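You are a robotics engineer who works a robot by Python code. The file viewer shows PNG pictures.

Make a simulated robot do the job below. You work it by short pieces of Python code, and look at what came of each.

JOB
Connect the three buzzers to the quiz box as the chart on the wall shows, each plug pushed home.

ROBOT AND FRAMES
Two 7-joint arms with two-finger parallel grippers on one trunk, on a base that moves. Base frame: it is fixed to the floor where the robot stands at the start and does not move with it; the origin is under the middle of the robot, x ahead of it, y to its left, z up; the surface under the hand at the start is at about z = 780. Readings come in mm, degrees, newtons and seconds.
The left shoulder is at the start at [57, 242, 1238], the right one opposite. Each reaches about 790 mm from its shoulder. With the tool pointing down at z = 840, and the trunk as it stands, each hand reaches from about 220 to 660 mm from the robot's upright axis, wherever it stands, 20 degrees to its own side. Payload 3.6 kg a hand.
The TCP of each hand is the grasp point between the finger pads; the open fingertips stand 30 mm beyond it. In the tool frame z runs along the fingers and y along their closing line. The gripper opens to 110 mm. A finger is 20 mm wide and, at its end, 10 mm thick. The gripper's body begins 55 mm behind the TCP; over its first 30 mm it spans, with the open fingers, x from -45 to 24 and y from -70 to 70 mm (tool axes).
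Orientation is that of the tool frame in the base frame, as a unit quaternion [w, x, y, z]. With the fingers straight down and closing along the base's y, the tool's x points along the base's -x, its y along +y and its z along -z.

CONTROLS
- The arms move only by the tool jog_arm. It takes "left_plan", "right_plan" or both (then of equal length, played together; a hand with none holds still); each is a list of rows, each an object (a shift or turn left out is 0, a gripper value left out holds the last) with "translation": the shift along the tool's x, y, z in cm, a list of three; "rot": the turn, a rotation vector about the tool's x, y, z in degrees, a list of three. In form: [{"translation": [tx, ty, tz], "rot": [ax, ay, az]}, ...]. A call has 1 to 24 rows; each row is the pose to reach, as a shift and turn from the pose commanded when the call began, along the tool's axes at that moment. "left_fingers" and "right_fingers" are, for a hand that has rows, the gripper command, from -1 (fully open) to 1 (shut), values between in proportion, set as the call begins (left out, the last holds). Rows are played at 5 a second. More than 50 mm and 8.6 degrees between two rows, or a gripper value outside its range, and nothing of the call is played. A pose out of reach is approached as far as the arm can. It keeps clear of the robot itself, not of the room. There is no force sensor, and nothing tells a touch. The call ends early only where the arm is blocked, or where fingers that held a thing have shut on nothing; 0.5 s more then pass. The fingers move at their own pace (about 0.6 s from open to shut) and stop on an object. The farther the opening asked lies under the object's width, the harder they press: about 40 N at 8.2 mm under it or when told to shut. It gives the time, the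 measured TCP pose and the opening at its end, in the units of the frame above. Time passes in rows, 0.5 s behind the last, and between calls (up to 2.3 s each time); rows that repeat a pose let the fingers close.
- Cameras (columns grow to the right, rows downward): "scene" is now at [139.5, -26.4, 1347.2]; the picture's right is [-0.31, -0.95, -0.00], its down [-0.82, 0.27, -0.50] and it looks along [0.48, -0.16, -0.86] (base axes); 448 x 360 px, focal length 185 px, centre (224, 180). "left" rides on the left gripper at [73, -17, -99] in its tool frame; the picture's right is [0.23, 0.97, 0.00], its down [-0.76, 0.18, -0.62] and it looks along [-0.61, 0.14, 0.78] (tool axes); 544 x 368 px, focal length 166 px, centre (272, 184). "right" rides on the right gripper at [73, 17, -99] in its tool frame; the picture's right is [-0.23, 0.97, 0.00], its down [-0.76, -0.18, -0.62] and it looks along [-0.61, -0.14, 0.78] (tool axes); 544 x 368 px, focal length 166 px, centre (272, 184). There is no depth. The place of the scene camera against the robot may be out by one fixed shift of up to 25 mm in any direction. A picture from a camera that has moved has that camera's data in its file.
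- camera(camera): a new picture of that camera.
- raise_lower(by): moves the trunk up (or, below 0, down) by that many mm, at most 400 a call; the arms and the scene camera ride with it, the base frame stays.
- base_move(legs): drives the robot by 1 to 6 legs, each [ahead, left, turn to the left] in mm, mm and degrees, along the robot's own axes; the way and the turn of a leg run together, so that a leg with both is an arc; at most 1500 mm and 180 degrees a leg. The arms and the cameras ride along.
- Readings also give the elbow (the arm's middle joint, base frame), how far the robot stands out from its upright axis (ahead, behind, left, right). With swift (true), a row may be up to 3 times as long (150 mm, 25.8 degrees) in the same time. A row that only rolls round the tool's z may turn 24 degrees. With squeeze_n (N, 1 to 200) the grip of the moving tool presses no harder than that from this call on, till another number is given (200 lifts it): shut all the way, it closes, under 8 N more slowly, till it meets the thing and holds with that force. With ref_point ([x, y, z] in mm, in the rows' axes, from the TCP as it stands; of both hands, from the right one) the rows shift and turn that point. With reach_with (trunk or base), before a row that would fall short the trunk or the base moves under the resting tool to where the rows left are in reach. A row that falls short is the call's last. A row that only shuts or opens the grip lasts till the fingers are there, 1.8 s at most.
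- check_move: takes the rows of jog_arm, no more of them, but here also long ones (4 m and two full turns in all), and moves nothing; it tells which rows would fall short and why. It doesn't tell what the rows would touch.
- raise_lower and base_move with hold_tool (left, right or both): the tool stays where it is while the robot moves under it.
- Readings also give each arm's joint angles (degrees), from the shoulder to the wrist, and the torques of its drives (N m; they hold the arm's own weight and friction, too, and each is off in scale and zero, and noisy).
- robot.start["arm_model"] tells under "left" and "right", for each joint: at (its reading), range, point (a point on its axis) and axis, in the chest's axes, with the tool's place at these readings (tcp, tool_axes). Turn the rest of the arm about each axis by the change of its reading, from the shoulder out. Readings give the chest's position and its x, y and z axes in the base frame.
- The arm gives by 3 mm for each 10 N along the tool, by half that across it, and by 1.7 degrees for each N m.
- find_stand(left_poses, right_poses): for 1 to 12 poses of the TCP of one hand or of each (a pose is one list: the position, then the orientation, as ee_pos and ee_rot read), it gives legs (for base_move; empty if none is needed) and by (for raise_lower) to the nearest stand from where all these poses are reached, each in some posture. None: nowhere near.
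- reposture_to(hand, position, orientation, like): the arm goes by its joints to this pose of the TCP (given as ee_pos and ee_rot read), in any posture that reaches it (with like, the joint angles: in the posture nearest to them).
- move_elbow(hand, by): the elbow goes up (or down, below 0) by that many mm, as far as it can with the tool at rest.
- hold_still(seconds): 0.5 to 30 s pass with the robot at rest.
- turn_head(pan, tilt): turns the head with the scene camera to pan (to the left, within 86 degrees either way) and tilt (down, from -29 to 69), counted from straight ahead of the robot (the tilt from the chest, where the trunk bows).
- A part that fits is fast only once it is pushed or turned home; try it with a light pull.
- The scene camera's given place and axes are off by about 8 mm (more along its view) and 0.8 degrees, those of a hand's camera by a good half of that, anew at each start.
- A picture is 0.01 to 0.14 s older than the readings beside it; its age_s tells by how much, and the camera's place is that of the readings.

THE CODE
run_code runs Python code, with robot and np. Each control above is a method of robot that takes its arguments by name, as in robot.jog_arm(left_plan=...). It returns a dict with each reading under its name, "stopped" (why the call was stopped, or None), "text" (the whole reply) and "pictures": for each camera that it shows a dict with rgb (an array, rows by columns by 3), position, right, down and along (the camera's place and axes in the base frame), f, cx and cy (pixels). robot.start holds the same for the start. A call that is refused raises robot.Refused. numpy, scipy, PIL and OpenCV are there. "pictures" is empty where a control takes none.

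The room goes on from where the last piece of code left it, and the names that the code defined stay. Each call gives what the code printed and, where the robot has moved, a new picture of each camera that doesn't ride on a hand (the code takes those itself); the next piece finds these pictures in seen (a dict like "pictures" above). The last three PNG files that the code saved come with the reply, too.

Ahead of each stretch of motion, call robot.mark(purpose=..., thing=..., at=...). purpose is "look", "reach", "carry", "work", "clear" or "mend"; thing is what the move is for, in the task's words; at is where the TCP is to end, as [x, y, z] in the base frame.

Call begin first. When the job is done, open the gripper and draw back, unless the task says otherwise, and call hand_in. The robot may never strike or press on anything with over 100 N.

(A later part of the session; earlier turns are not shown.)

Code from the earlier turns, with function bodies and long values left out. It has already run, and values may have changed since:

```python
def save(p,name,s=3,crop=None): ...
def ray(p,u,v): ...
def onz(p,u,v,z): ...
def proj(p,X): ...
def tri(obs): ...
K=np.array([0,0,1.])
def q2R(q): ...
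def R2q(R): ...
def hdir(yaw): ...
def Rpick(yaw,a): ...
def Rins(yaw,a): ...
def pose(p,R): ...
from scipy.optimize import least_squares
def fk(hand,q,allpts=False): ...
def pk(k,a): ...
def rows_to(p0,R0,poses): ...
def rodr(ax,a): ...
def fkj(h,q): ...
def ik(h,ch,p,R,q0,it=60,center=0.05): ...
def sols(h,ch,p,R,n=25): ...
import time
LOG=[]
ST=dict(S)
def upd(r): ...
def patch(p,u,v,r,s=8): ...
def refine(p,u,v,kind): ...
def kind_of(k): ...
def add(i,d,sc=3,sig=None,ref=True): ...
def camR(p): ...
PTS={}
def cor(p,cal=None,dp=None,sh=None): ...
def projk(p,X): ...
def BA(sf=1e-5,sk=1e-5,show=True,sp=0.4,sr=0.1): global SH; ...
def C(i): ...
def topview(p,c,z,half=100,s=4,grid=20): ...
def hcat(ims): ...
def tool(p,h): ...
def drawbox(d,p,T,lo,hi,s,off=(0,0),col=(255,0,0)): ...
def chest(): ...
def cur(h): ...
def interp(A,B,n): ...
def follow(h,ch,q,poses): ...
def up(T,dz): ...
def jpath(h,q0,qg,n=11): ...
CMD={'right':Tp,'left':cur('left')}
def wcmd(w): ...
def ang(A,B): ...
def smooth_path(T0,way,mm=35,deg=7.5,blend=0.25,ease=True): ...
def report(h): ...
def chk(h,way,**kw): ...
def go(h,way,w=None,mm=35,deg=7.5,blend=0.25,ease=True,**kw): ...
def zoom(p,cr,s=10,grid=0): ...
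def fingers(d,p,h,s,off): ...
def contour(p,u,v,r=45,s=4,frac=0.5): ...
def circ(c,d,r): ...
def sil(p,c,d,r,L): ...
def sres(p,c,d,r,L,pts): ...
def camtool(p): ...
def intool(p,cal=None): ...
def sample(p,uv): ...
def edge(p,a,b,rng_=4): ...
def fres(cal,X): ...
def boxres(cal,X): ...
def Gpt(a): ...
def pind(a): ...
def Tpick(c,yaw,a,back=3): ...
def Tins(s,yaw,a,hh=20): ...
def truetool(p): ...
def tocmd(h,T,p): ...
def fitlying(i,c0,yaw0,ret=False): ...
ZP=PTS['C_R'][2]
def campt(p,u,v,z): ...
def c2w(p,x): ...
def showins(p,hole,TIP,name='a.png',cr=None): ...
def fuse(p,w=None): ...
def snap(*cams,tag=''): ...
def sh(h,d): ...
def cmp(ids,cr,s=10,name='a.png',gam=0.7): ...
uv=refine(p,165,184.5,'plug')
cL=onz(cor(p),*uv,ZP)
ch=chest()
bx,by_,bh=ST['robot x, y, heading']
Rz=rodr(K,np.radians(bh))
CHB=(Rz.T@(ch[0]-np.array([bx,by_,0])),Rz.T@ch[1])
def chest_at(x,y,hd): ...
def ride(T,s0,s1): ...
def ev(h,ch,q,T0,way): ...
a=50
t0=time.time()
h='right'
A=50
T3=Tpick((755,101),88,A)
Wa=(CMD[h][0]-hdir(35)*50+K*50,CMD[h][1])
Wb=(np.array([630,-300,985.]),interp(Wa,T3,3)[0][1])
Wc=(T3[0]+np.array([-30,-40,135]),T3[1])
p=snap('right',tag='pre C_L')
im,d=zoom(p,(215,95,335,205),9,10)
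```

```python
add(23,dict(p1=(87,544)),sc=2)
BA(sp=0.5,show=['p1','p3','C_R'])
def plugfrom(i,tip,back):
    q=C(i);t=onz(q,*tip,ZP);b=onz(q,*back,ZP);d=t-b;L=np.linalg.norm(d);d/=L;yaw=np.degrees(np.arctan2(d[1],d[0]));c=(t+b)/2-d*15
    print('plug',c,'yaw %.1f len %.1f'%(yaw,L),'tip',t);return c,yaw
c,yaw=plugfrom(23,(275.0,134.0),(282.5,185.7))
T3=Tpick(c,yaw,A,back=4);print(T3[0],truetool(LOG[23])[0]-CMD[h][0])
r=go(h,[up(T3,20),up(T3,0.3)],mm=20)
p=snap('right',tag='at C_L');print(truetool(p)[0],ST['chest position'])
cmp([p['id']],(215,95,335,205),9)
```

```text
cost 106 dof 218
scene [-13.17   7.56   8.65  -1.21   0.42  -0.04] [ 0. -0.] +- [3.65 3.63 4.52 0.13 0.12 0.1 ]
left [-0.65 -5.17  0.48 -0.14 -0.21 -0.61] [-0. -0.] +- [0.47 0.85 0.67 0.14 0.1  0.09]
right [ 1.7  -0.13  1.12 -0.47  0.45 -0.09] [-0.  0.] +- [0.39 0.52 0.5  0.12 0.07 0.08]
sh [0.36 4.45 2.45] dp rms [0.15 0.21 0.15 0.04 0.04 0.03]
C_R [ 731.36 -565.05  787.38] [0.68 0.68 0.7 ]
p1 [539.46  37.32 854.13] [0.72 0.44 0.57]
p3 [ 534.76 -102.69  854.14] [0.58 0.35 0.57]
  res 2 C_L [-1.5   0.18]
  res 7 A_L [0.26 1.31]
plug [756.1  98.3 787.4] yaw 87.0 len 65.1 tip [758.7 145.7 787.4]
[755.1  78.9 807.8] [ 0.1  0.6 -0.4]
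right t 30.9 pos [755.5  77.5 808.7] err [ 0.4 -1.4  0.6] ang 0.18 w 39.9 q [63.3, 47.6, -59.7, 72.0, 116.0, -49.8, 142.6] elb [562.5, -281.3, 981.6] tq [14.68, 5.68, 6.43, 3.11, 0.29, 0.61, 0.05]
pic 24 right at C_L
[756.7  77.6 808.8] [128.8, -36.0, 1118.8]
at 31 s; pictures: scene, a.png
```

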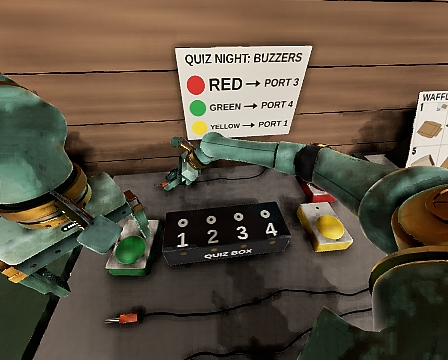

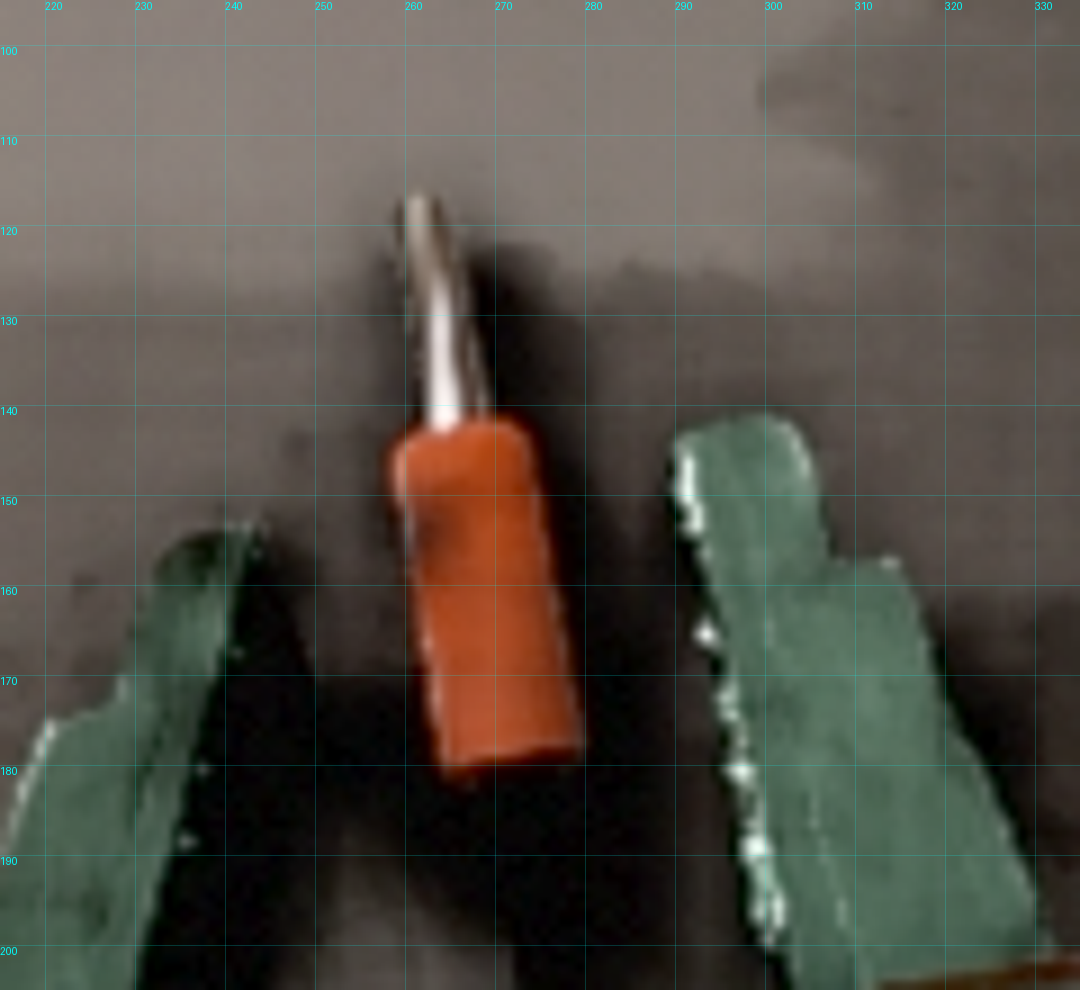

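```python
def w2c(p,X): q=cor(p);return camR(q).T@(X-q['position'])
plugfrom(24,(261.6,116.2),(271.8,180.3));print(w2c(LOG[24],onz(C(24),261.6,116.2,ZP)))
r=go(h,[sh(h,[0,0,-0.3])],w=0)
p=snap('right',tag='closed C_L');print(truetool(p)[0],ST['chest position'])
cmp([24,p['id']],(235,100,305,195),10)
s1=np.array(ST['robot x, y, heading']);s2=np.array([-90,-70,0.]);ch=chest();q=np.array(ST['right_joint angles'])
T0=CMD[h]
for yaw in(0,20,40):
  T4=Tins(PTS['p3'],yaw,A)
  for name,Wm in(('hold',(np.array([620,-20,960.]),T0[1])),('hold2',(np.array([600,-40,975.]),interp(T0,T4,3)[0][1])),('ride',(np.array([660,150,960.]),T0[1]))):
    q1,e,m,_,_=ev(h,ch,q,T0,[up(T0,80),Wm]);ms=[m];es=[e];Tn=Wm
    if name[:4]=='hold':
        for t in np.linspace(0,1,10):
            q1,e,m,el=ik(h,chest_at(*(s1+(s2-s1)*t)),*Wm,q1,14);ms.append(m);es.append(e)
    else: Tn=ride(Wm,s1,s2)
    q2,e,m,_,el=ev(h,chest_at(*s2),q1,Tn,[up(T4,90),T4])
    print(yaw,name,round(max(es)),round(min(ms)),q1.round(),Tn[0],'|',round(e),round(m),q2.round(),el)
print(ride(cur('left'),s1,s2)[0])
```

```text
plug [756.4  97.4 787.4] yaw 87.4 len 62.9 tip [758.6 143.8 787.4]
[ -9.8 -64.1 157.2]
right t 31.4 pos [755.3  79.9 809. ] err [0.2 1.  1.2] ang 0.18 w 12.0 q [63.4, 47.6, -59.7, 71.8, 116.1, -49.9, 142.6] elb [563.7, -284.7, 983.7] tq [14.59, 5.02, 7.05, 2.81, 0.36, 0.52, -0.01]
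pic 25 right closed C_L
[756.4  79.9 810.1] [128.8, -35.9, 1118.8]
0 hold 33 0 [ 98. -13. -59.   2. 133. -89. 126.] [620. -20. 960.] | 1664 0 [ 170.    1.    3.    2.  108. -110. -172.] [  98.9 -323.2 1415.6]
0 hold2 4 2 [102. -12. -69.  14. 121. -94. 112.] [600. -40. 975.] | 0 15 [ 89.  17. -88.  96.  67. -99. 111.] [ 305.6 -378.9 1044. ]
0 ride 45 0 [ 114.   50. -112.  100.  109.  -30.  172.] [ 528.  -233.1  960. ] | 5 0 [ 92.  17. -93.  96.  69. -95. 113.] [ 309.4 -378.8 1062.3]
20 hold 33 0 [ 98. -13. -59.   2. 133. -89. 126.] [620. -20. 960.] | 1821 0 [ 170.   25.    1.    2.  102.  -98. -172.] [  87.5 -449.  1387.6]
20 hold2 1 9 [102. -12. -65.  11. 120. -93. 102.] [600. -40. 975.] | 0 18 [ 82.  24. -78.  99.  64. -85.  81.] [ 286.6 -416.9 1016.7]
20 ride 45 0 [ 114.   50. -112.  100.  109.  -30.  172.] [ 528.  -233.1  960. ] | 5 0 [ 88.  25. -86.  99.  65. -80.  84.] [ 293.6 -420.3 1044.2]
40 hold 33 0 [ 98. -13. -59.   2. 133. -89. 126.] [620. -20. 960.] | 29 0 [ 72.  26. -63.  97.  71. -79.  44.] [ 264.9 -428.3  978. ]
40 hold2 1 9 [101. -11. -60.  11. 120. -93.  93.] [600. -40. 975.] | 0 18 [ 74.  27. -66.  97.  72. -76.  45.] [ 268.  -432.5  987.7]
40 ride 45 0 [ 114.   50. -112.  100.  109.  -30.  172.] [ 528.  -233.1  960. ] | 4 0 [ 83.  30. -79.  97.  73. -67.  49.] [ 278.8 -443.7 1027. ]
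[ 321.8 -105.2  992.2]
at 31 s; pictures: scene, a.png
```

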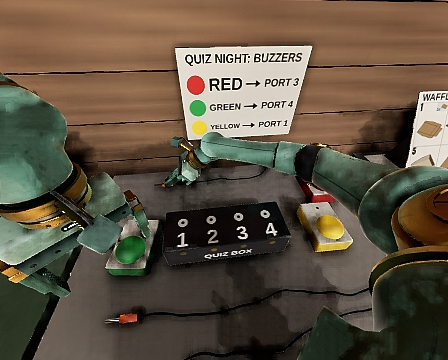

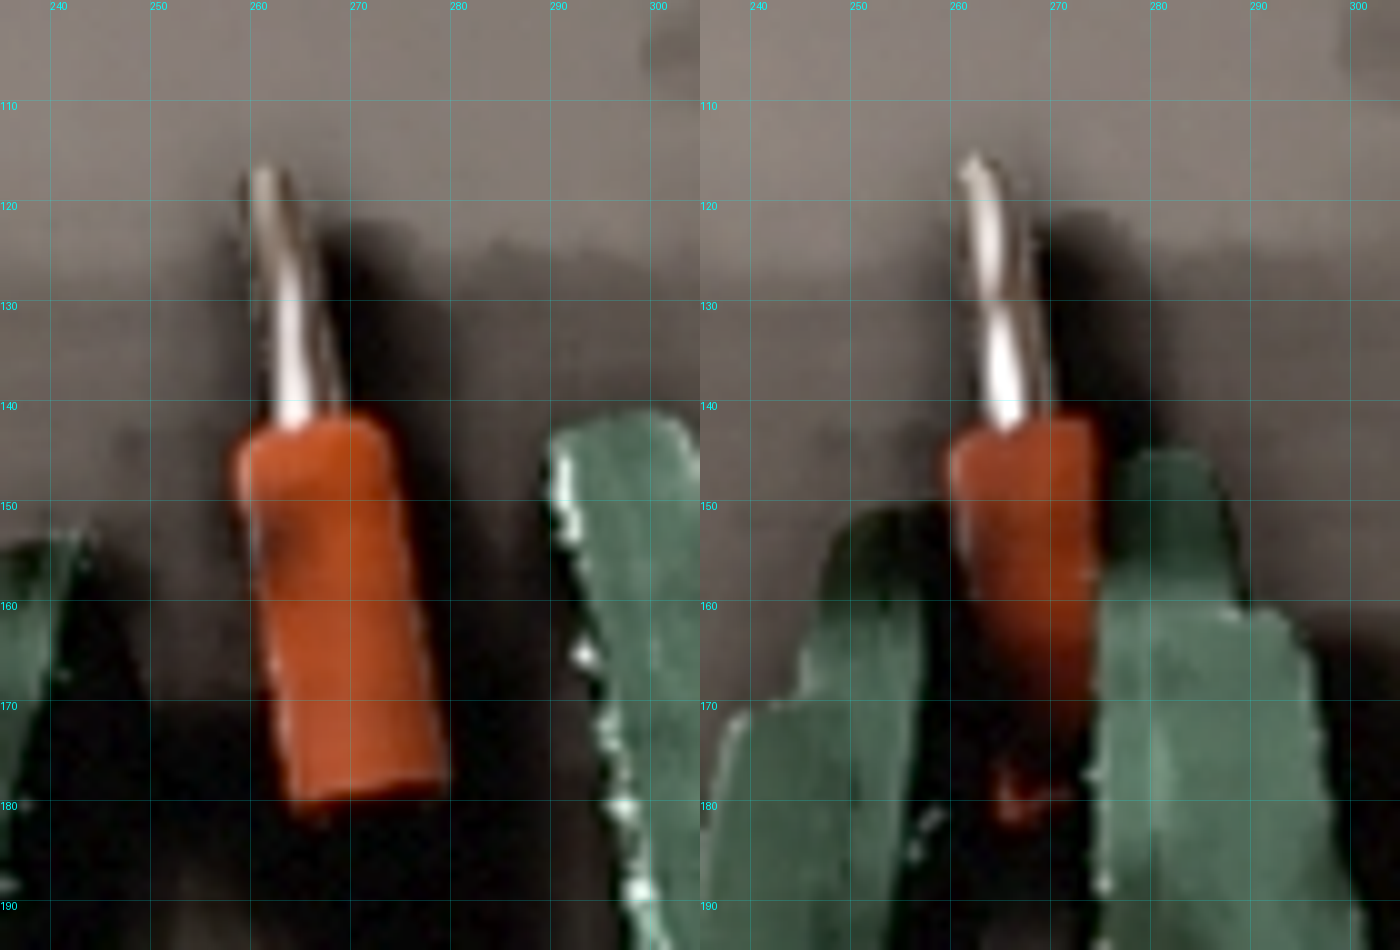

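```python
seeds={'B_R':[93,58,-116,114,102,-138,28],'A_R':[101,49,-129,124,111,-138,46],'B_L':[104,11,-128,98,130,-129,44],'A_L':[105,29,-131,117,121,-130,50]}
for st in[(-90,-70,18),(-100,-60,12),(-90,-30,10),(-100,-40,15)]:
    c2=chest_at(*st);s2=np.array(st,float);print('STAND',st,'left rides to',ride(cur('left'),s1,s2)[0])
    for hh,pk_,py,sk,yaws in(('right','B_R',-92,'ys',(15,40)),('right','A_R',-90,'p4',(15,40)),('left','B_L',90,'p1',(-15,-40)),('left','A_L',90,'gs',(-15,-40))):
        Ta=Tpick(PTS[pk_],py,A);qq,e,m,el=ik(hh,c2,*Ta,seeds[pk_]);s=''
        for y in yaws:
            Tb=Tins(PTS[sk],y,A);q2,e2,mm_,ez,el2=ev(hh,c2,qq,Ta,[up(Ta,80),up(Tb,90),Tb]);s+=' | %d: e%d m%d %s'%(y,e2,mm_,q2.round())
        print(pk_,qq.round(),round(e),round(m),el.round(),s)
    T4=Tins(PTS['p3'],35,A)
    for fr in(3,2):
        Wm=(np.array([600,-40,975.]),interp(T0,T4,fr)[0][1])
        q1,e,m,_,_=ev(h,ch,q,T0,[up(T0,80),Wm]);ms=[m];es=[e]
        for t in np.linspace(0,1,10):
            q1,e,m,el=ik(h,chest_at(*(s1+(s2-s1)*t)),*Wm,q1,14);ms.append(m);es.append(e)
        q2,e,m,_,el=ev(h,c2,q1,Wm,[up(T4,90),T4])
        print('p3',round(max(es)),round(min(ms)),q1.round(),'|',round(e),round(m),q2.round(),el)
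for fr in(3,2):
    Wm=(np.array([610,-30,975.]),interp(T0,T4,fr)[0][1]);W1=(T0[0]+np.array([-15,0,75]),interp(T0,T4,12)[0][1]);chk(h,[W1,Wm])
```

```text
STAND (-90, -70, 18) left rides to [312.6  23.8 992.2]
B_R [  66.   85.  -91.  123.   95. -136.   28.] 0 21 [ 216. -552. 1082.]  | 15: e0 m14 [ 63.  89. -71. 116.  60. -48.  64.] | 40: e0 m14 [ 65.  90. -74. 105. 100. -35.  -1.]
A_R [  80.   79. -110.  133.  108. -148.   52.] 0 11 [ 242. -536. 1074.]  | 15: e16 m0 [ 82.  65. -83. 124.  62. -82.  94.] | 40: e16 m0 [ 79.  72. -79. 119.  72. -56.  49.]
B_L [  96.  -10. -119.   71.  123. -136.   27.] 0 13 [ 238.  206. 1068.]  | -15: e0 m13 [ 85.   8. -82.  81.  66. -74.  66.] | -40: e0 m13 [ 81.  10. -72.  75.  82. -67.  21.]
A_L [ 104.    1. -128.  103.  125. -128.   42.] 0 19 [ 231.  268. 1109.]  | -15: e0 m19 [ 81.  17. -76.  74.  69. -63.  44.] | -40: e0 m19 [ 78.  15. -65.  61.  92. -65.  -4.]
p3 0 15 [ 94.  36. -71.  70. 122. -85. 122.] | 0 24 [ 73.  58. -70. 118.  67. -74.  67.] [ 317.9 -456.1 1031.6]
p3 0 12 [ 94.  36. -71.  75. 113. -88. 108.] | 0 24 [ 73.  58. -71. 118.  67. -74.  67.] [ 318.1 -456.2 1032.3]
STAND (-100, -60, 12) left rides to [310.2  -8.8 992.2]
B_R [  78.   76. -101.  117.   97. -138.   25.] 0 26 [ 198. -549. 1069.]  | 15: e0 m11 [ 73.  78. -78. 110.  65. -52.  57.] | 40: e0 m12 [ 72.  79. -75.  98. 101. -43.  -2.]
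A_R [  91.   70. -119.  127.  108. -145.   46.] 0 17 [ 229. -531. 1077.]  | 15: e0 m9 [ 83.  56. -83. 117.  64. -80.  89.] | 40: e0 m9 [ 80.  62. -78. 112.  76. -59.  43.]
B_L [  98.   -4. -121.   75.  126. -134.   30.] 0 19 [ 256.  210. 1077.]  | -15: e0 m18 [ 86.  14. -82.  86.  66. -76.  71.] | -40: e0 m18 [ 81.  17. -72.  80.  81. -67.  26.]
A_L [ 105.    6. -129.  106.  126. -127.   46.] 0 18 [ 249.  269. 1112.]  | -15: e0 m17 [ 81.  25. -76.  80.  68. -64.  49.] | -40: e0 m17 [ 77.  24. -66.  69.  91. -64.   1.]
p3 0 15 [ 94.  24. -68.  56. 122. -89. 116.] | 0 32 [ 73.  48. -68. 110.  69. -75.  60.] [ 291.7 -444.  1012.4]
p3 0 12 [ 95.  24. -69.  62. 113. -90. 101.] | 0 32 [ 74.  48. -69. 110.  69. -75.  60.] [ 292.6 -444.7 1015.6]
STAND (-90, -30, 10) left rides to [321.7   6.9 992.2]
B_R [  74.   78.  -95.  116.   92. -134.   18.] 0 28 [ 180. -534. 1069.]  | 15: e0 m16 [ 71.  79. -75. 108.  68. -49.  51.] | 40: e0 m16 [ 69.  79. -71.  96. 106. -44.  -8.]
A_R [  85.   74. -112.  127.  103. -145.   40.] 0 17 [ 202. -524. 1071.]  | 15: e0 m5 [ 82.  58. -82. 118.  64. -78.  85.] | 40: e0 m6 [ 79.  64. -77. 112.  78. -57.  39.]
B_L [  99.   -6. -123.   77.  131. -134.   35.] 0 17 [ 276.  217. 1082.]  | -15: e0 m16 [ 86.  14. -84.  89.  65. -78.  78.] | -40: e0 m16 [ 81.  18. -74.  85.  78. -68.  34.]
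A_L [ 105.    3. -130.  107.  130. -126.   50.] 0 17 [ 274.  269. 1114.]  | -15: e0 m17 [ 81.  26. -78.  85.  65. -67.  57.] | -40: e0 m17 [ 77.  27. -69.  76.  87. -62.  10.]
p3 0 15 [ 94.  26. -69.  60. 124. -90. 115.] | 0 30 [ 71.  50. -66. 112.  70. -74.  57.] [ 280.1 -438.  1012.4]
p3 0 12 [ 94.  26. -69.  65. 115. -90. 101.] | 0 30 [ 72.  50. -68. 112.  70. -73.  57.] [ 281.  -438.8 1015.9]
STAND (-100, -40, 15) left rides to [306.9  32.6 992.2]
B_R [  68.   83.  -91.  117.   91. -132.   18.] 0 27 [ 188. -534. 1079.]  | 15: e0 m19 [ 65.  85. -71. 110.  66. -46.  53.] | 40: e0 m20 [ 65.  85. -71.  98. 108. -40. -10.]
A_R [  76.   80. -104.  129.  102. -145.   40.] 0 15 [ 205. -524. 1073.]  | 15: e0 m0 [ 81.  64. -80. 120.  63. -78.  87.] | 40: e0 m0 [ 77.  70. -76. 114.  77. -55.  40.]
B_L [  95.  -11. -119.   68.  126. -137.   29.] 0 12 [ 241.  209. 1065.]  | -15: e0 m11 [ 86.   7. -83.  80.  65. -75.  69.] | -40: e0 m11 [ 81.  10. -73.  75.  80. -67.  25.]
A_L [ 104.   -1. -128.  101.  128. -128.   44.] 0 19 [ 240.  270. 1109.]  | -15: e0 m19 [ 81.  17. -77.  75.  67. -64.  49.] | -40: e0 m19 [ 78.  16. -66.  64.  90. -64.   1.]
p3 0 15 [ 93.  33. -69.  64. 124. -88. 117.] | 0 28 [ 71.  56. -66. 114.  69. -72.  59.] [ 287.7 -442.7 1023.6]
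p3 0 12 [ 94.  33. -69.  69. 115. -90. 102.] | 0 28 [ 72.  56. -67. 114.  69. -72.  59.] [ 288.4 -443.2 1026.3]
9 rows: every row is in reach
12 rows: every row is in reach
at 31 s; pictures: scene
```

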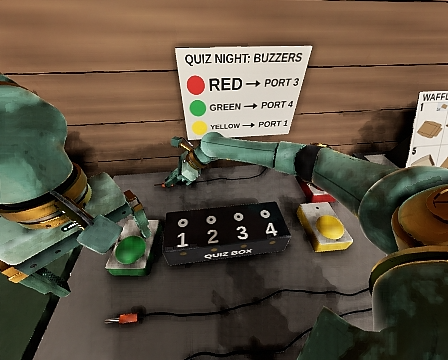

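```python
T4=Tins(PTS['p3'],35,A)
robot.mark(purpose='carry',thing="red buzzer's plug to port 3",at=[float(v) for v in T4[0]])
Wm=(np.array([610,-40,975.]),interp(T0,T4,2)[0][1]);W1=(T0[0]+np.array([-15,0,75]),interp(T0,T4,12)[0][1])
r=go(h,[W1,Wm]);p=snap('right',tag='carry C_L');save(p,'a.png',2)
r=upd(robot.base_move(legs=[[-143,95.5,-23.8]],hold_tool='right'));print(r['text'])
ps=snap('right','left','scene',tag='stand2');save(ps[0],'right.png',2);save(ps[1],'left.png',2)
```

```text
right t 34.3 pos [610.7 -39.9 973.6] err [ 0.7  0.1 -1.4] ang 0.26 w 12.0 q [80.2, 77.9, -60.6, 129.7, 107.6, -83.4, 139.0] elb [531.5, -414.0, 1095.4] tq [8.0, 3.09, 7.16, -0.27, -0.06, 0.33, -0.04]
pic 26 right carry C_L
time: 38.4
left_ee_pos: [304.5, 3.6, 990.8]
left_ee_rot: [0.0, -0.109, 0.994, 0.0]
left_width: 110.0
left_joint angles: [124.1, 7.3, -100.0, 102.4, -98.5, 94.5, -117.1]
left_joint torques: [12.98, 3.83, 8.74, -0.76, -0.22, 0.2, -0.1]
left_elbow: [223.9, 278.2, 1227.3]
right_ee_pos: [610.2, -35.1, 973.9]
right_ee_rot: [0.02, 0.23, 0.94, 0.253]
right_width: 12.0
right_joint angles: [92.3, 21.9, -61.7, 57.1, 110.8, -94.5, 98.9]
right_joint torques: [18.83, 0.5, 6.02, 2.48, 0.32, 0.41, -0.03]
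right_elbow: [352.6, -295.9, 1076.6]
trunk travel left (down, up): [-233.0, 530.0]
robot x, y, heading: [-103.6, -54.7, 12.5]
stands out: [736.0, 304.0, 311.0, 412.0]
chest position: [-26.2, -37.0, 1119.0]
chest axes: [[0.9539, 0.2101, -0.2145], [-0.215, 0.9766, 0.0003], [0.2095, 0.0458, 0.9767]]
head pan, tilt: [-45.0, 42.0]
pic 27 right stand2
pic 28 left stand2
pic 29 scene stand2
at 38 s; pictures: scene, a.png, right.png, left.png
```

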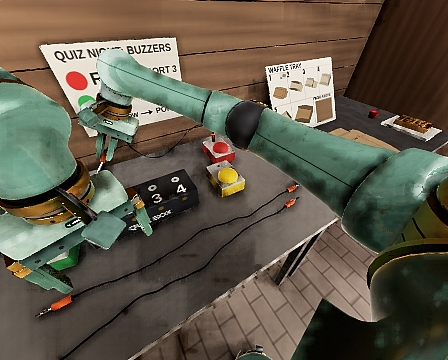

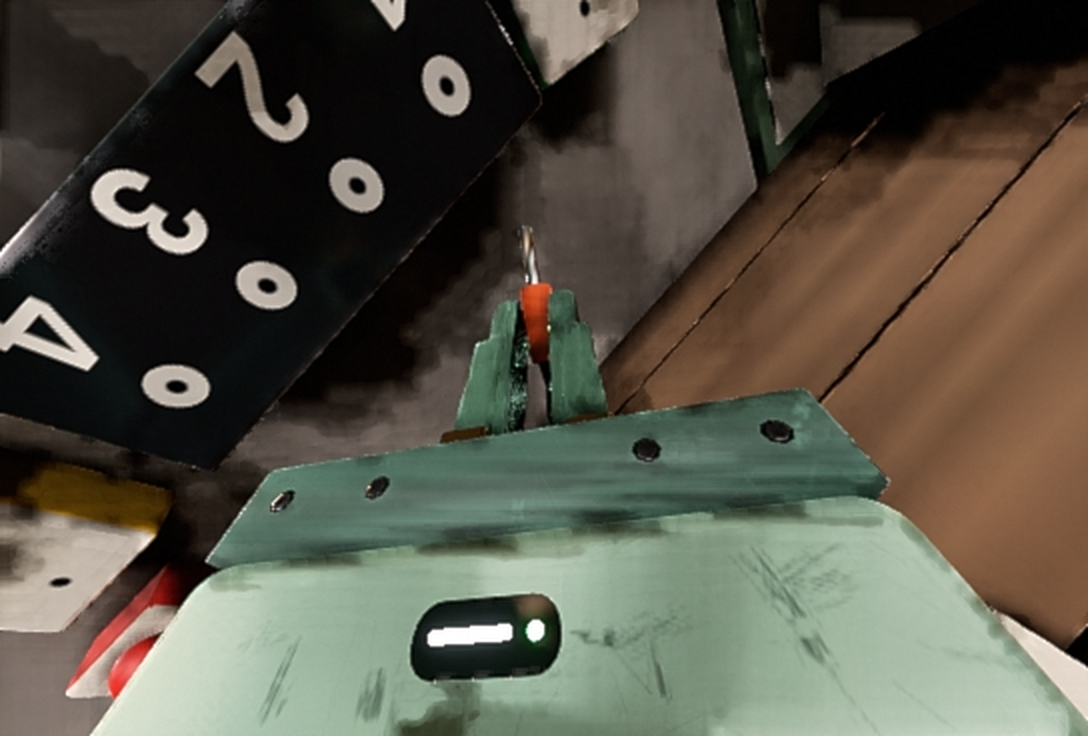

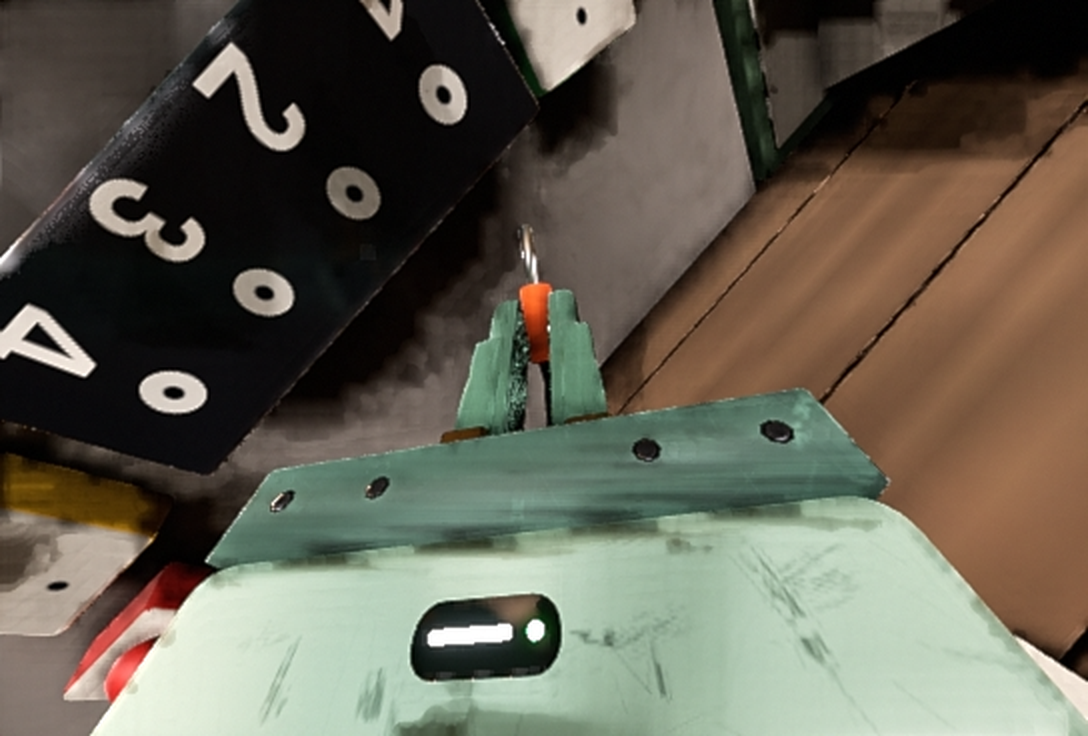

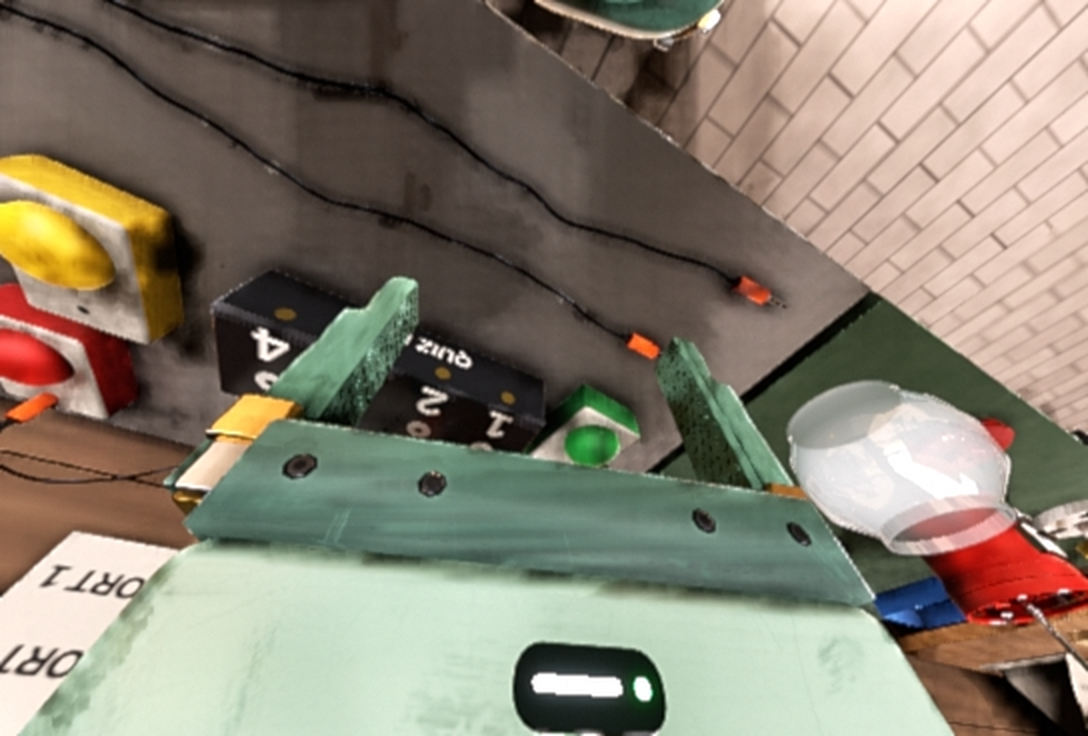

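```python
CMD['right']=cur('right');CMD['left']=cur('left')
add(26,dict(p1=(446,86),p2=(356,186),p3=(266,286),p4=(176,386),ys=(61,582),gs=(585,8)),sc=2)
add(27,dict(p1=(443,95),p2=(353,193),p3=(263,292),p4=(173,392),ys=(58,586),gs=(582,16)),sc=2)
add(28,dict(ys=(83,310),l4=(285,314),l2=(443,373),l1=(508,398),A_L=(752,290),B_L=(644,346),tFL=(871,291)),sc=2)
BA(sp=0.5,show=['p1','p3','p4','ys','gs','C_R'])
cmp([16,25,26,27],(245,100,290,200),10)
```

```text
norefine 26 gs None
cost 121 dof 256
scene [-13.58   7.46   9.1   -1.26   0.43  -0.02] [ 0. -0.] +- [3.63 3.62 4.51 0.13 0.11 0.09]
left [-0.74 -4.6   0.84 -0.09 -0.21 -0.57] [-0. -0.] +- [0.45 0.76 0.63 0.13 0.09 0.08]
right [ 1.57  0.14  1.06 -0.38  0.45 -0.04] [-0.  0.] +- [0.33 0.42 0.47 0.09 0.06 0.07]
sh [0.34 4.27 3.35] dp rms [0.19 0.21 0.25 0.04 0.04 0.03]
C_R [ 731.4  -565.23  787.31] [0.65 0.66 0.69]
gs [569.38 151.15 823.82] [0.65 0.59 0.56]
p1 [540.07  37.4  853.93] [0.5  0.35 0.52]
p3 [ 535.34 -102.71  853.93] [0.42 0.3  0.53]
p4 [ 532.96 -172.72  853.92] [0.41 0.34 0.53]
ys [ 548.83 -340.53  823.85] [0.44 0.42 0.54]
  res 2 C_L [-1.46  0.18]
  res 7 A_L [0.38 1.47]
at 38 s; pictures: a.png
```

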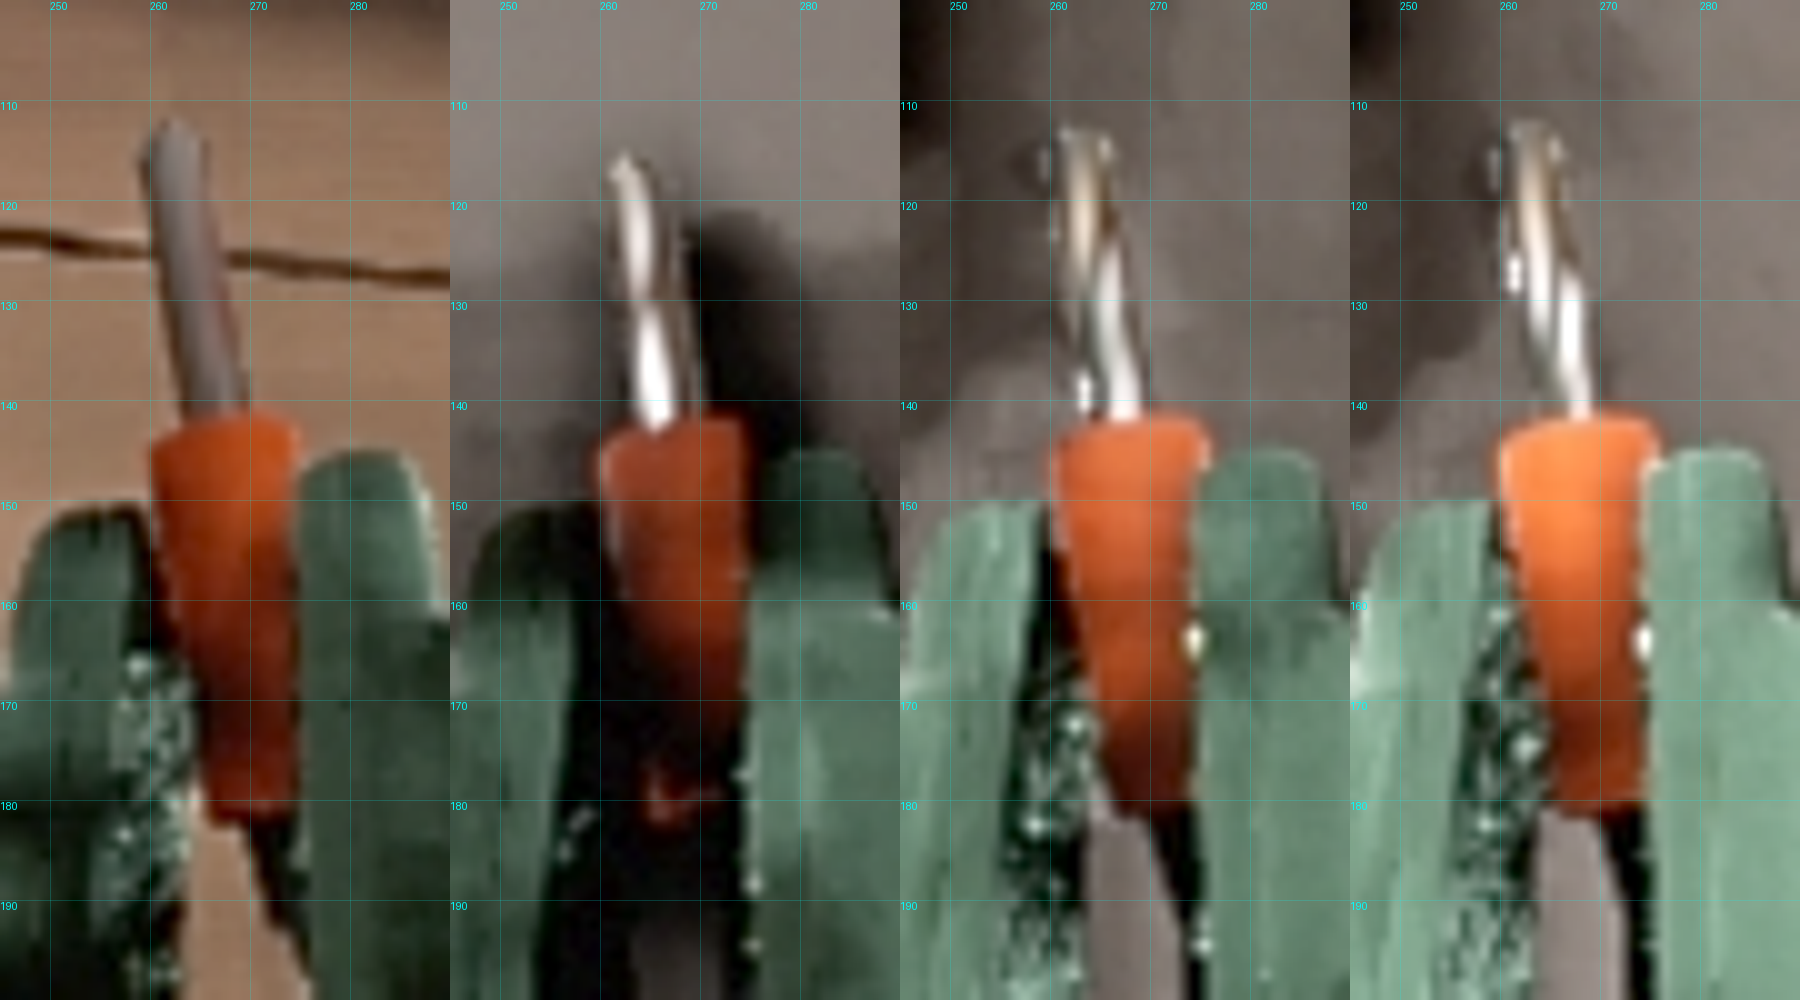

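```python
def inhand(p,tip,back,perp,L=64.0,a0=45):
    q=intool(p)
    def model(x):
        d=pind(x[2]);n=np.array([d[2],0,-d[0]]);g=np.array([x[0],x[3],x[1]]);return g+d*51,g-d*(L-51),g
    def res(x):
        t,b,g=model(x);n=np.array([.707,0,-.707])
        return np.r_[(proj(q,t)-tip)/.4,(proj(q,b)[1]-back)/.3,(g@n-perp)/.7,x[3]/1.0]
    s=least_squares(res,[-5,25,a0,0]);t,b,g=model(s.x);tc=camR(q).T@(t-q['position'])
    print('in hand',s.x,'tip cam',tc,'res',s.fun);return s.x[2],tc
def perp_of(i,tip,back):
    q=C(i);T=truetool(LOG[i]);t=onz(q,*tip,ZP);b=onz(q,*back,ZP);g=T[1].T@(b+(t-b)*13/64-T[0]);print('len',np.linalg.norm(t-b).round(1),'g',g);return g@np.array([.707,0,-.707])
pe1=perp_of(14,(264.0,112.9),(275.2,181.5));pe2=perp_of(24,(261.6,116.2),(271.8,180.3));print(pe1,pe2)
for L in(63.5,64):
    inhand(LOG[16],(262.5,111.7),181.5,pe1,L);inhand(LOG[25],(262.6,115.0),180.5,pe2,L);inhand(LOG[27],(262.6,111.8),181.2,pe2,L)
A2=44
T4=Tins(PTS['p3'],35,A2,21)
chk(h,[up(T4,85),up(T4,45),T4])
r=go(h,[up(T4,85),up(T4,48)],mm=25)
ps=snap('right','scene','left',tag='hover p3');print(ST['chest position'])
cmp([27,ps[0]['id']],(235,70,305,200),8);save(ps[0],'right.png',2);save(ps[2],'left.png',2)
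```

```text
len 63.6 g [-5.9  1.6 23.8]
len 63.0 g [-6.1 -1.4 26.1]
-21.03450118876567 -22.727008750081232
in hand [-6.1 23.7 42.5  0.7] tip cam [ -8.6 -64.6 148.8] res [-0.3  0.1 -0.  -0.   0.7]
in hand [-6.5 25.6 48.7 -0.4] tip cam [ -8.8 -64.8 156.1] res [ 0.1 -0.1  0.   0.  -0.4]
in hand [-6.9 25.2 41.7  0.7] tip cam [ -8.5 -64.9 149.8] res [-0.2  0.1 -0.  -0.   0.7]
in hand [-5.7 24.  43.5  0.6] tip cam [ -8.6 -65.  149.7] res [-0.2  0.1 -0.  -0.   0.6]
in hand [-6.2 26.  49.6 -0.5] tip cam [ -8.8 -65.1 156.9] res [ 0.2 -0.1  0.   0.  -0.5]
in hand [-6.6 25.6 42.7  0.6] tip cam [ -8.6 -65.4 150.7] res [-0.2  0.1 -0.  -0.   0.6]
14 rows: every row is in reach
right t 41.5 pos [ 516.6 -116.   938.8] err [-0.8 -0.7  2. ] ang 0.23 w 12.0 q [72.3, 51.9, -61.5, 115.4, 68.7, -75.0, 59.7] elb [279.4, -453.0, 1024.0] tq [12.84, 3.52, 7.29, 1.81, -0.3, 0.2, 0.07]
pic 30 right hover p3
pic 31 scene hover p3
pic 32 left hover p3
[-26.4, -36.9, 1119.0]
at 42 s; pictures: scene, a.png, right.png, left.png
```

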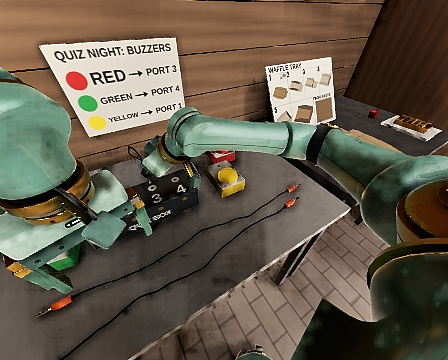

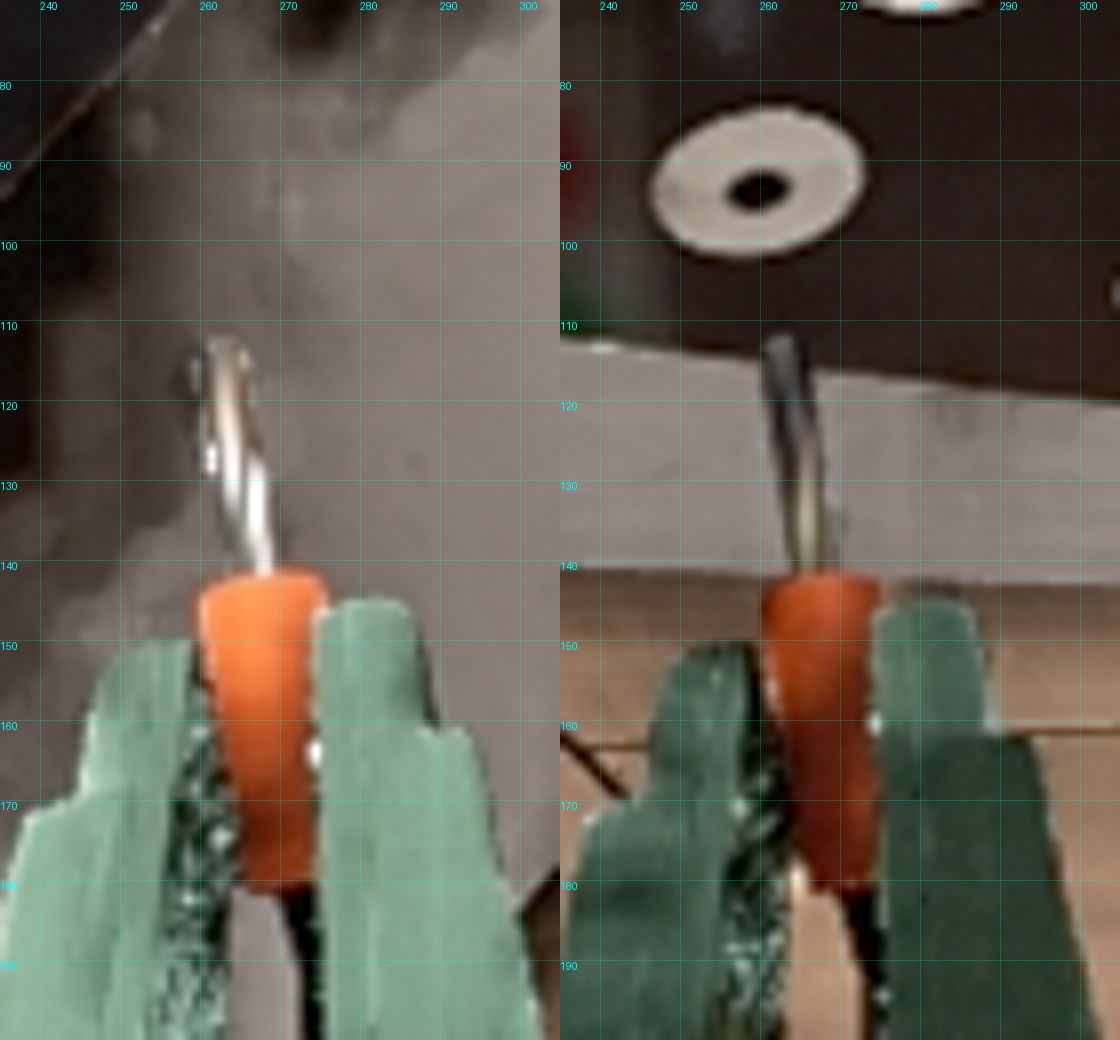

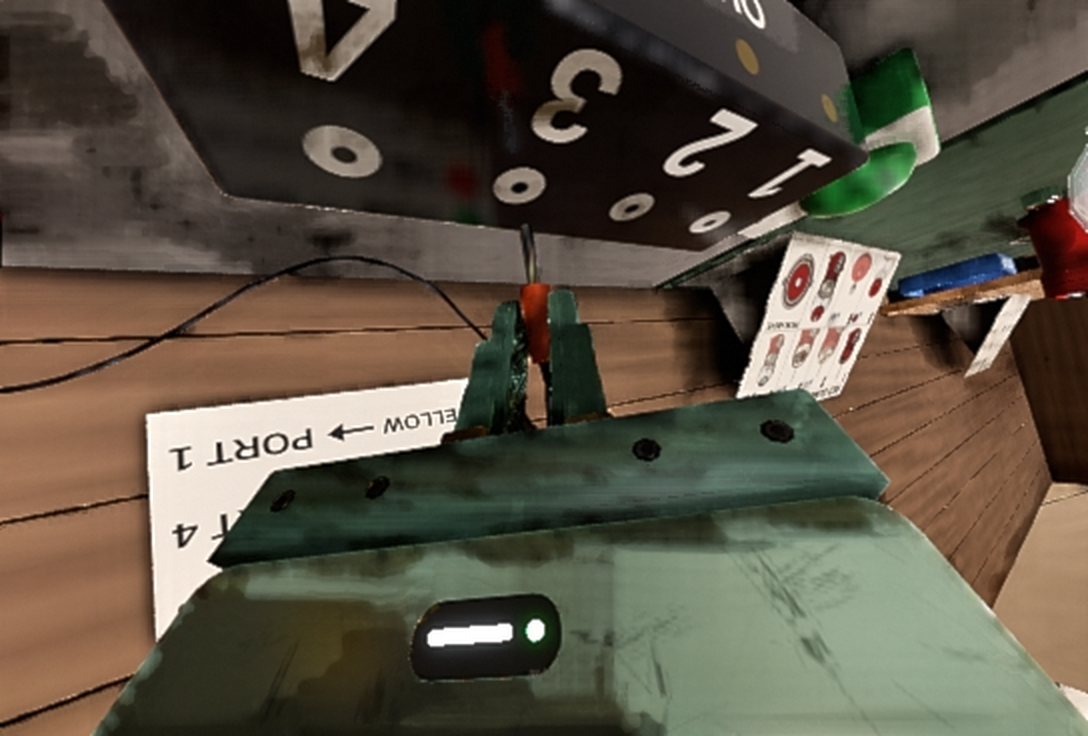

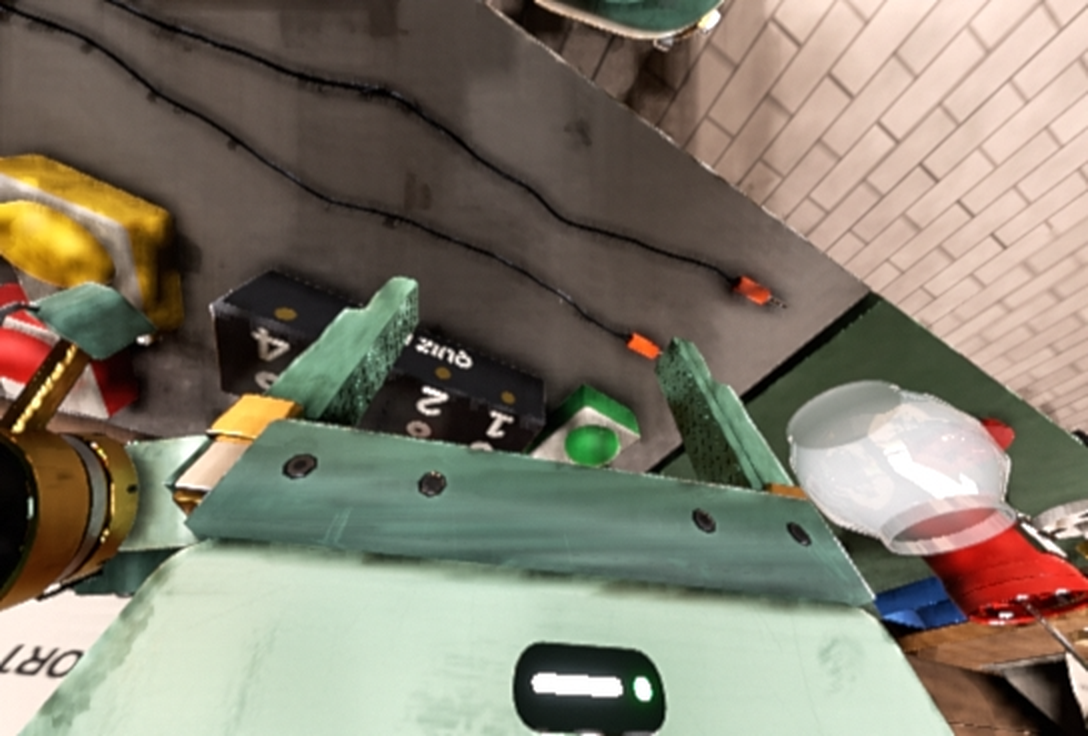

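```python
add(30,dict(p1=(711,223),p2=(632,207),p3=(519.5,187.6),p4=(344,154),l2=(747,57),l1=(829,107)),sc=2)
BA(sp=0.5,show=['p3'])
TIP=campt(LOG[30],262.6,111.6,151.6);tw=c2w(LOG[30],TIP);d=PTS['p3']-tw;print(d,'mirror at',proj(C(30),tw+2*K*d[2]), 'true-cmd',truetool(LOG[30])[0]-CMD[h][0])
assert np.linalg.norm(d[:2])<4
robot.mark(purpose='work',thing="red buzzer's plug into port 3",at=[float(v) for v in CMD[h][0]+d-K*30])
r=go(h,[sh(h,d+K*6),sh(h,d-K*8)],mm=7,blend=0,ease=False)
p=snap('right',tag='start in p3');print(ST['chest position'],c2w(p,TIP)-PTS['p3'])
showins(p,PTS['p3'],TIP)
```

```text
cost 128 dof 268
scene [-13.7    7.48   8.98  -1.26   0.44  -0.01] [ 0. -0.] +- [3.63 3.62 4.5  0.13 0.11 0.09]
left [-0.59 -4.43  0.43 -0.09 -0.22 -0.56] [-0. -0.] +- [0.44 0.73 0.6  0.13 0.09 0.07]
right [ 1.55 -0.04  0.55 -0.41  0.45 -0.04] [0. 0.] +- [0.31 0.41 0.41 0.09 0.06 0.06]
sh [0.27 4.3  3.75] dp rms [0.19 0.28 0.25 0.05 0.04 0.03]
p3 [ 535.11 -102.62  854.48] [0.38 0.28 0.45]
  res 2 C_L [-1.5   0.16]
  res 7 A_L [0.38 1.54]
[  0.9   0.6 -18.1] mirror at [256.6  75.1] true-cmd [-0.9 -0.9  0.6]
right t 42.9 pos [ 517.2 -116.1  909.7] err [-1.1 -1.4 -1. ] ang 0.24 w 12.0 q [69.1, 51.3, -62.2, 114.0, 64.7, -71.7, 58.7] elb [275.0, -446.9, 1010.5] tq [13.54, 3.57, 7.54, 1.26, -0.7, 0.1, -0.01]
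pic 33 right start in p3
[-26.2, -36.9, 1118.9] [-0.5  0.1 -8.6]
at 43 s; pictures: scene, a.png
```

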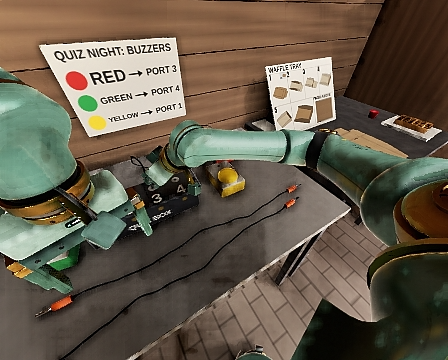

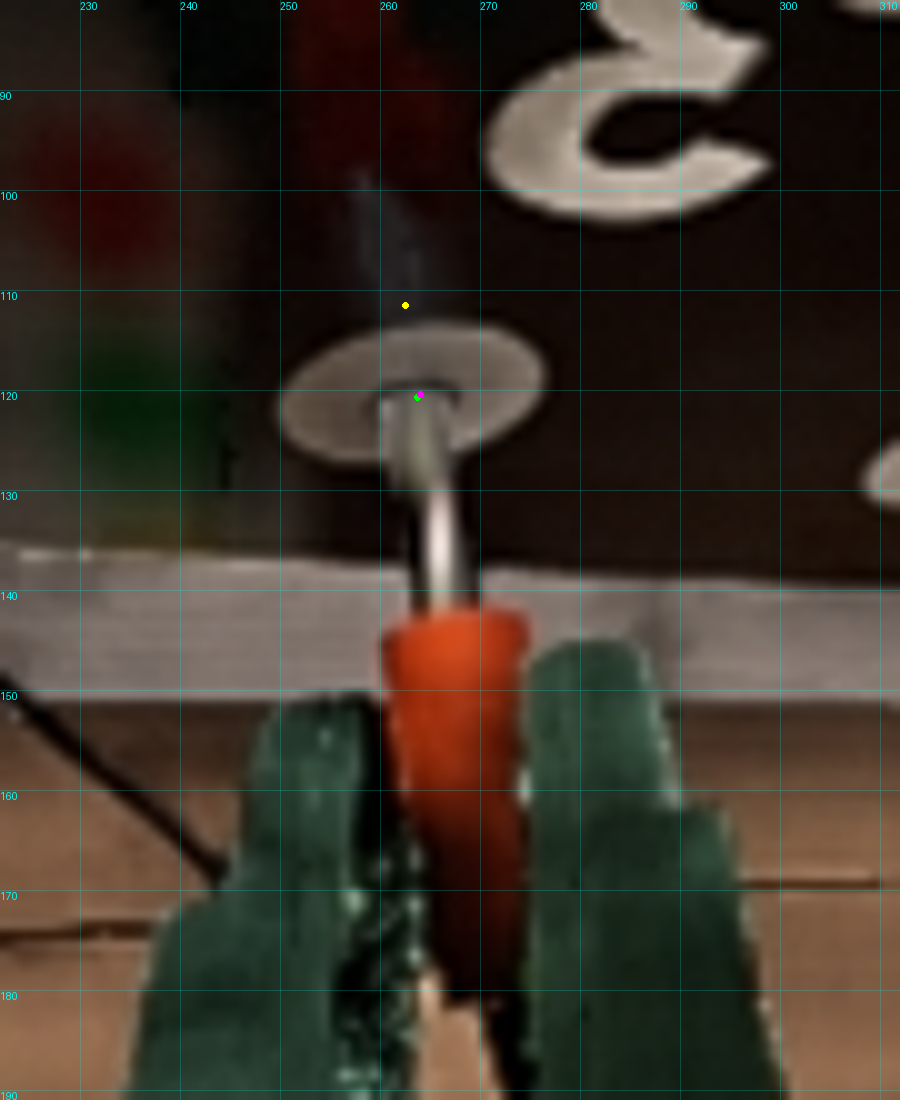

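```python
def press(h,key,dz=26.5,pull=6.4):
    r=go(h,[sh(h,[0,0,-dz])],mm=6,blend=0,ease=False)
    p1=snap(h,tag='home '+key);print(ST['chest position'],c2w(p1,TIP)-PTS[key])
    if (c2w(p1,TIP)-PTS[key])[2]>-28.3: print('NOT DEEP ENOUGH');cmp([p1['id']],(215,95,325,190),8);return
    r=go(h,[sh(h,[0,0,pull])],mm=8,blend=0,ease=False)
    p2=snap(h,tag='pull '+key);print(ST['chest position'],c2w(p2,TIP)-PTS[key])
    cmp([p1['id'],p2['id']],(215,95,325,190),8)
press('right','p3')
```

```text
right t 44.4 pos [ 514.7 -116.5  894.2] err [-3.6 -1.8 10. ] ang 1.43 w 12.0 q [65.8, 51.4, -62.2, 113.8, 59.3, -67.9, 58.3] elb [267.4, -454.3, 998.7] tq [4.99, 2.84, 0.55, -1.86, 0.67, -0.72, 0.0]
pic 34 right home p3
[-29.5, -36.4, 1120.7] [ -0.8  -0.  -24.7]
NOT DEEP ENOUGH
at 44 s; pictures: scene, a.png
```

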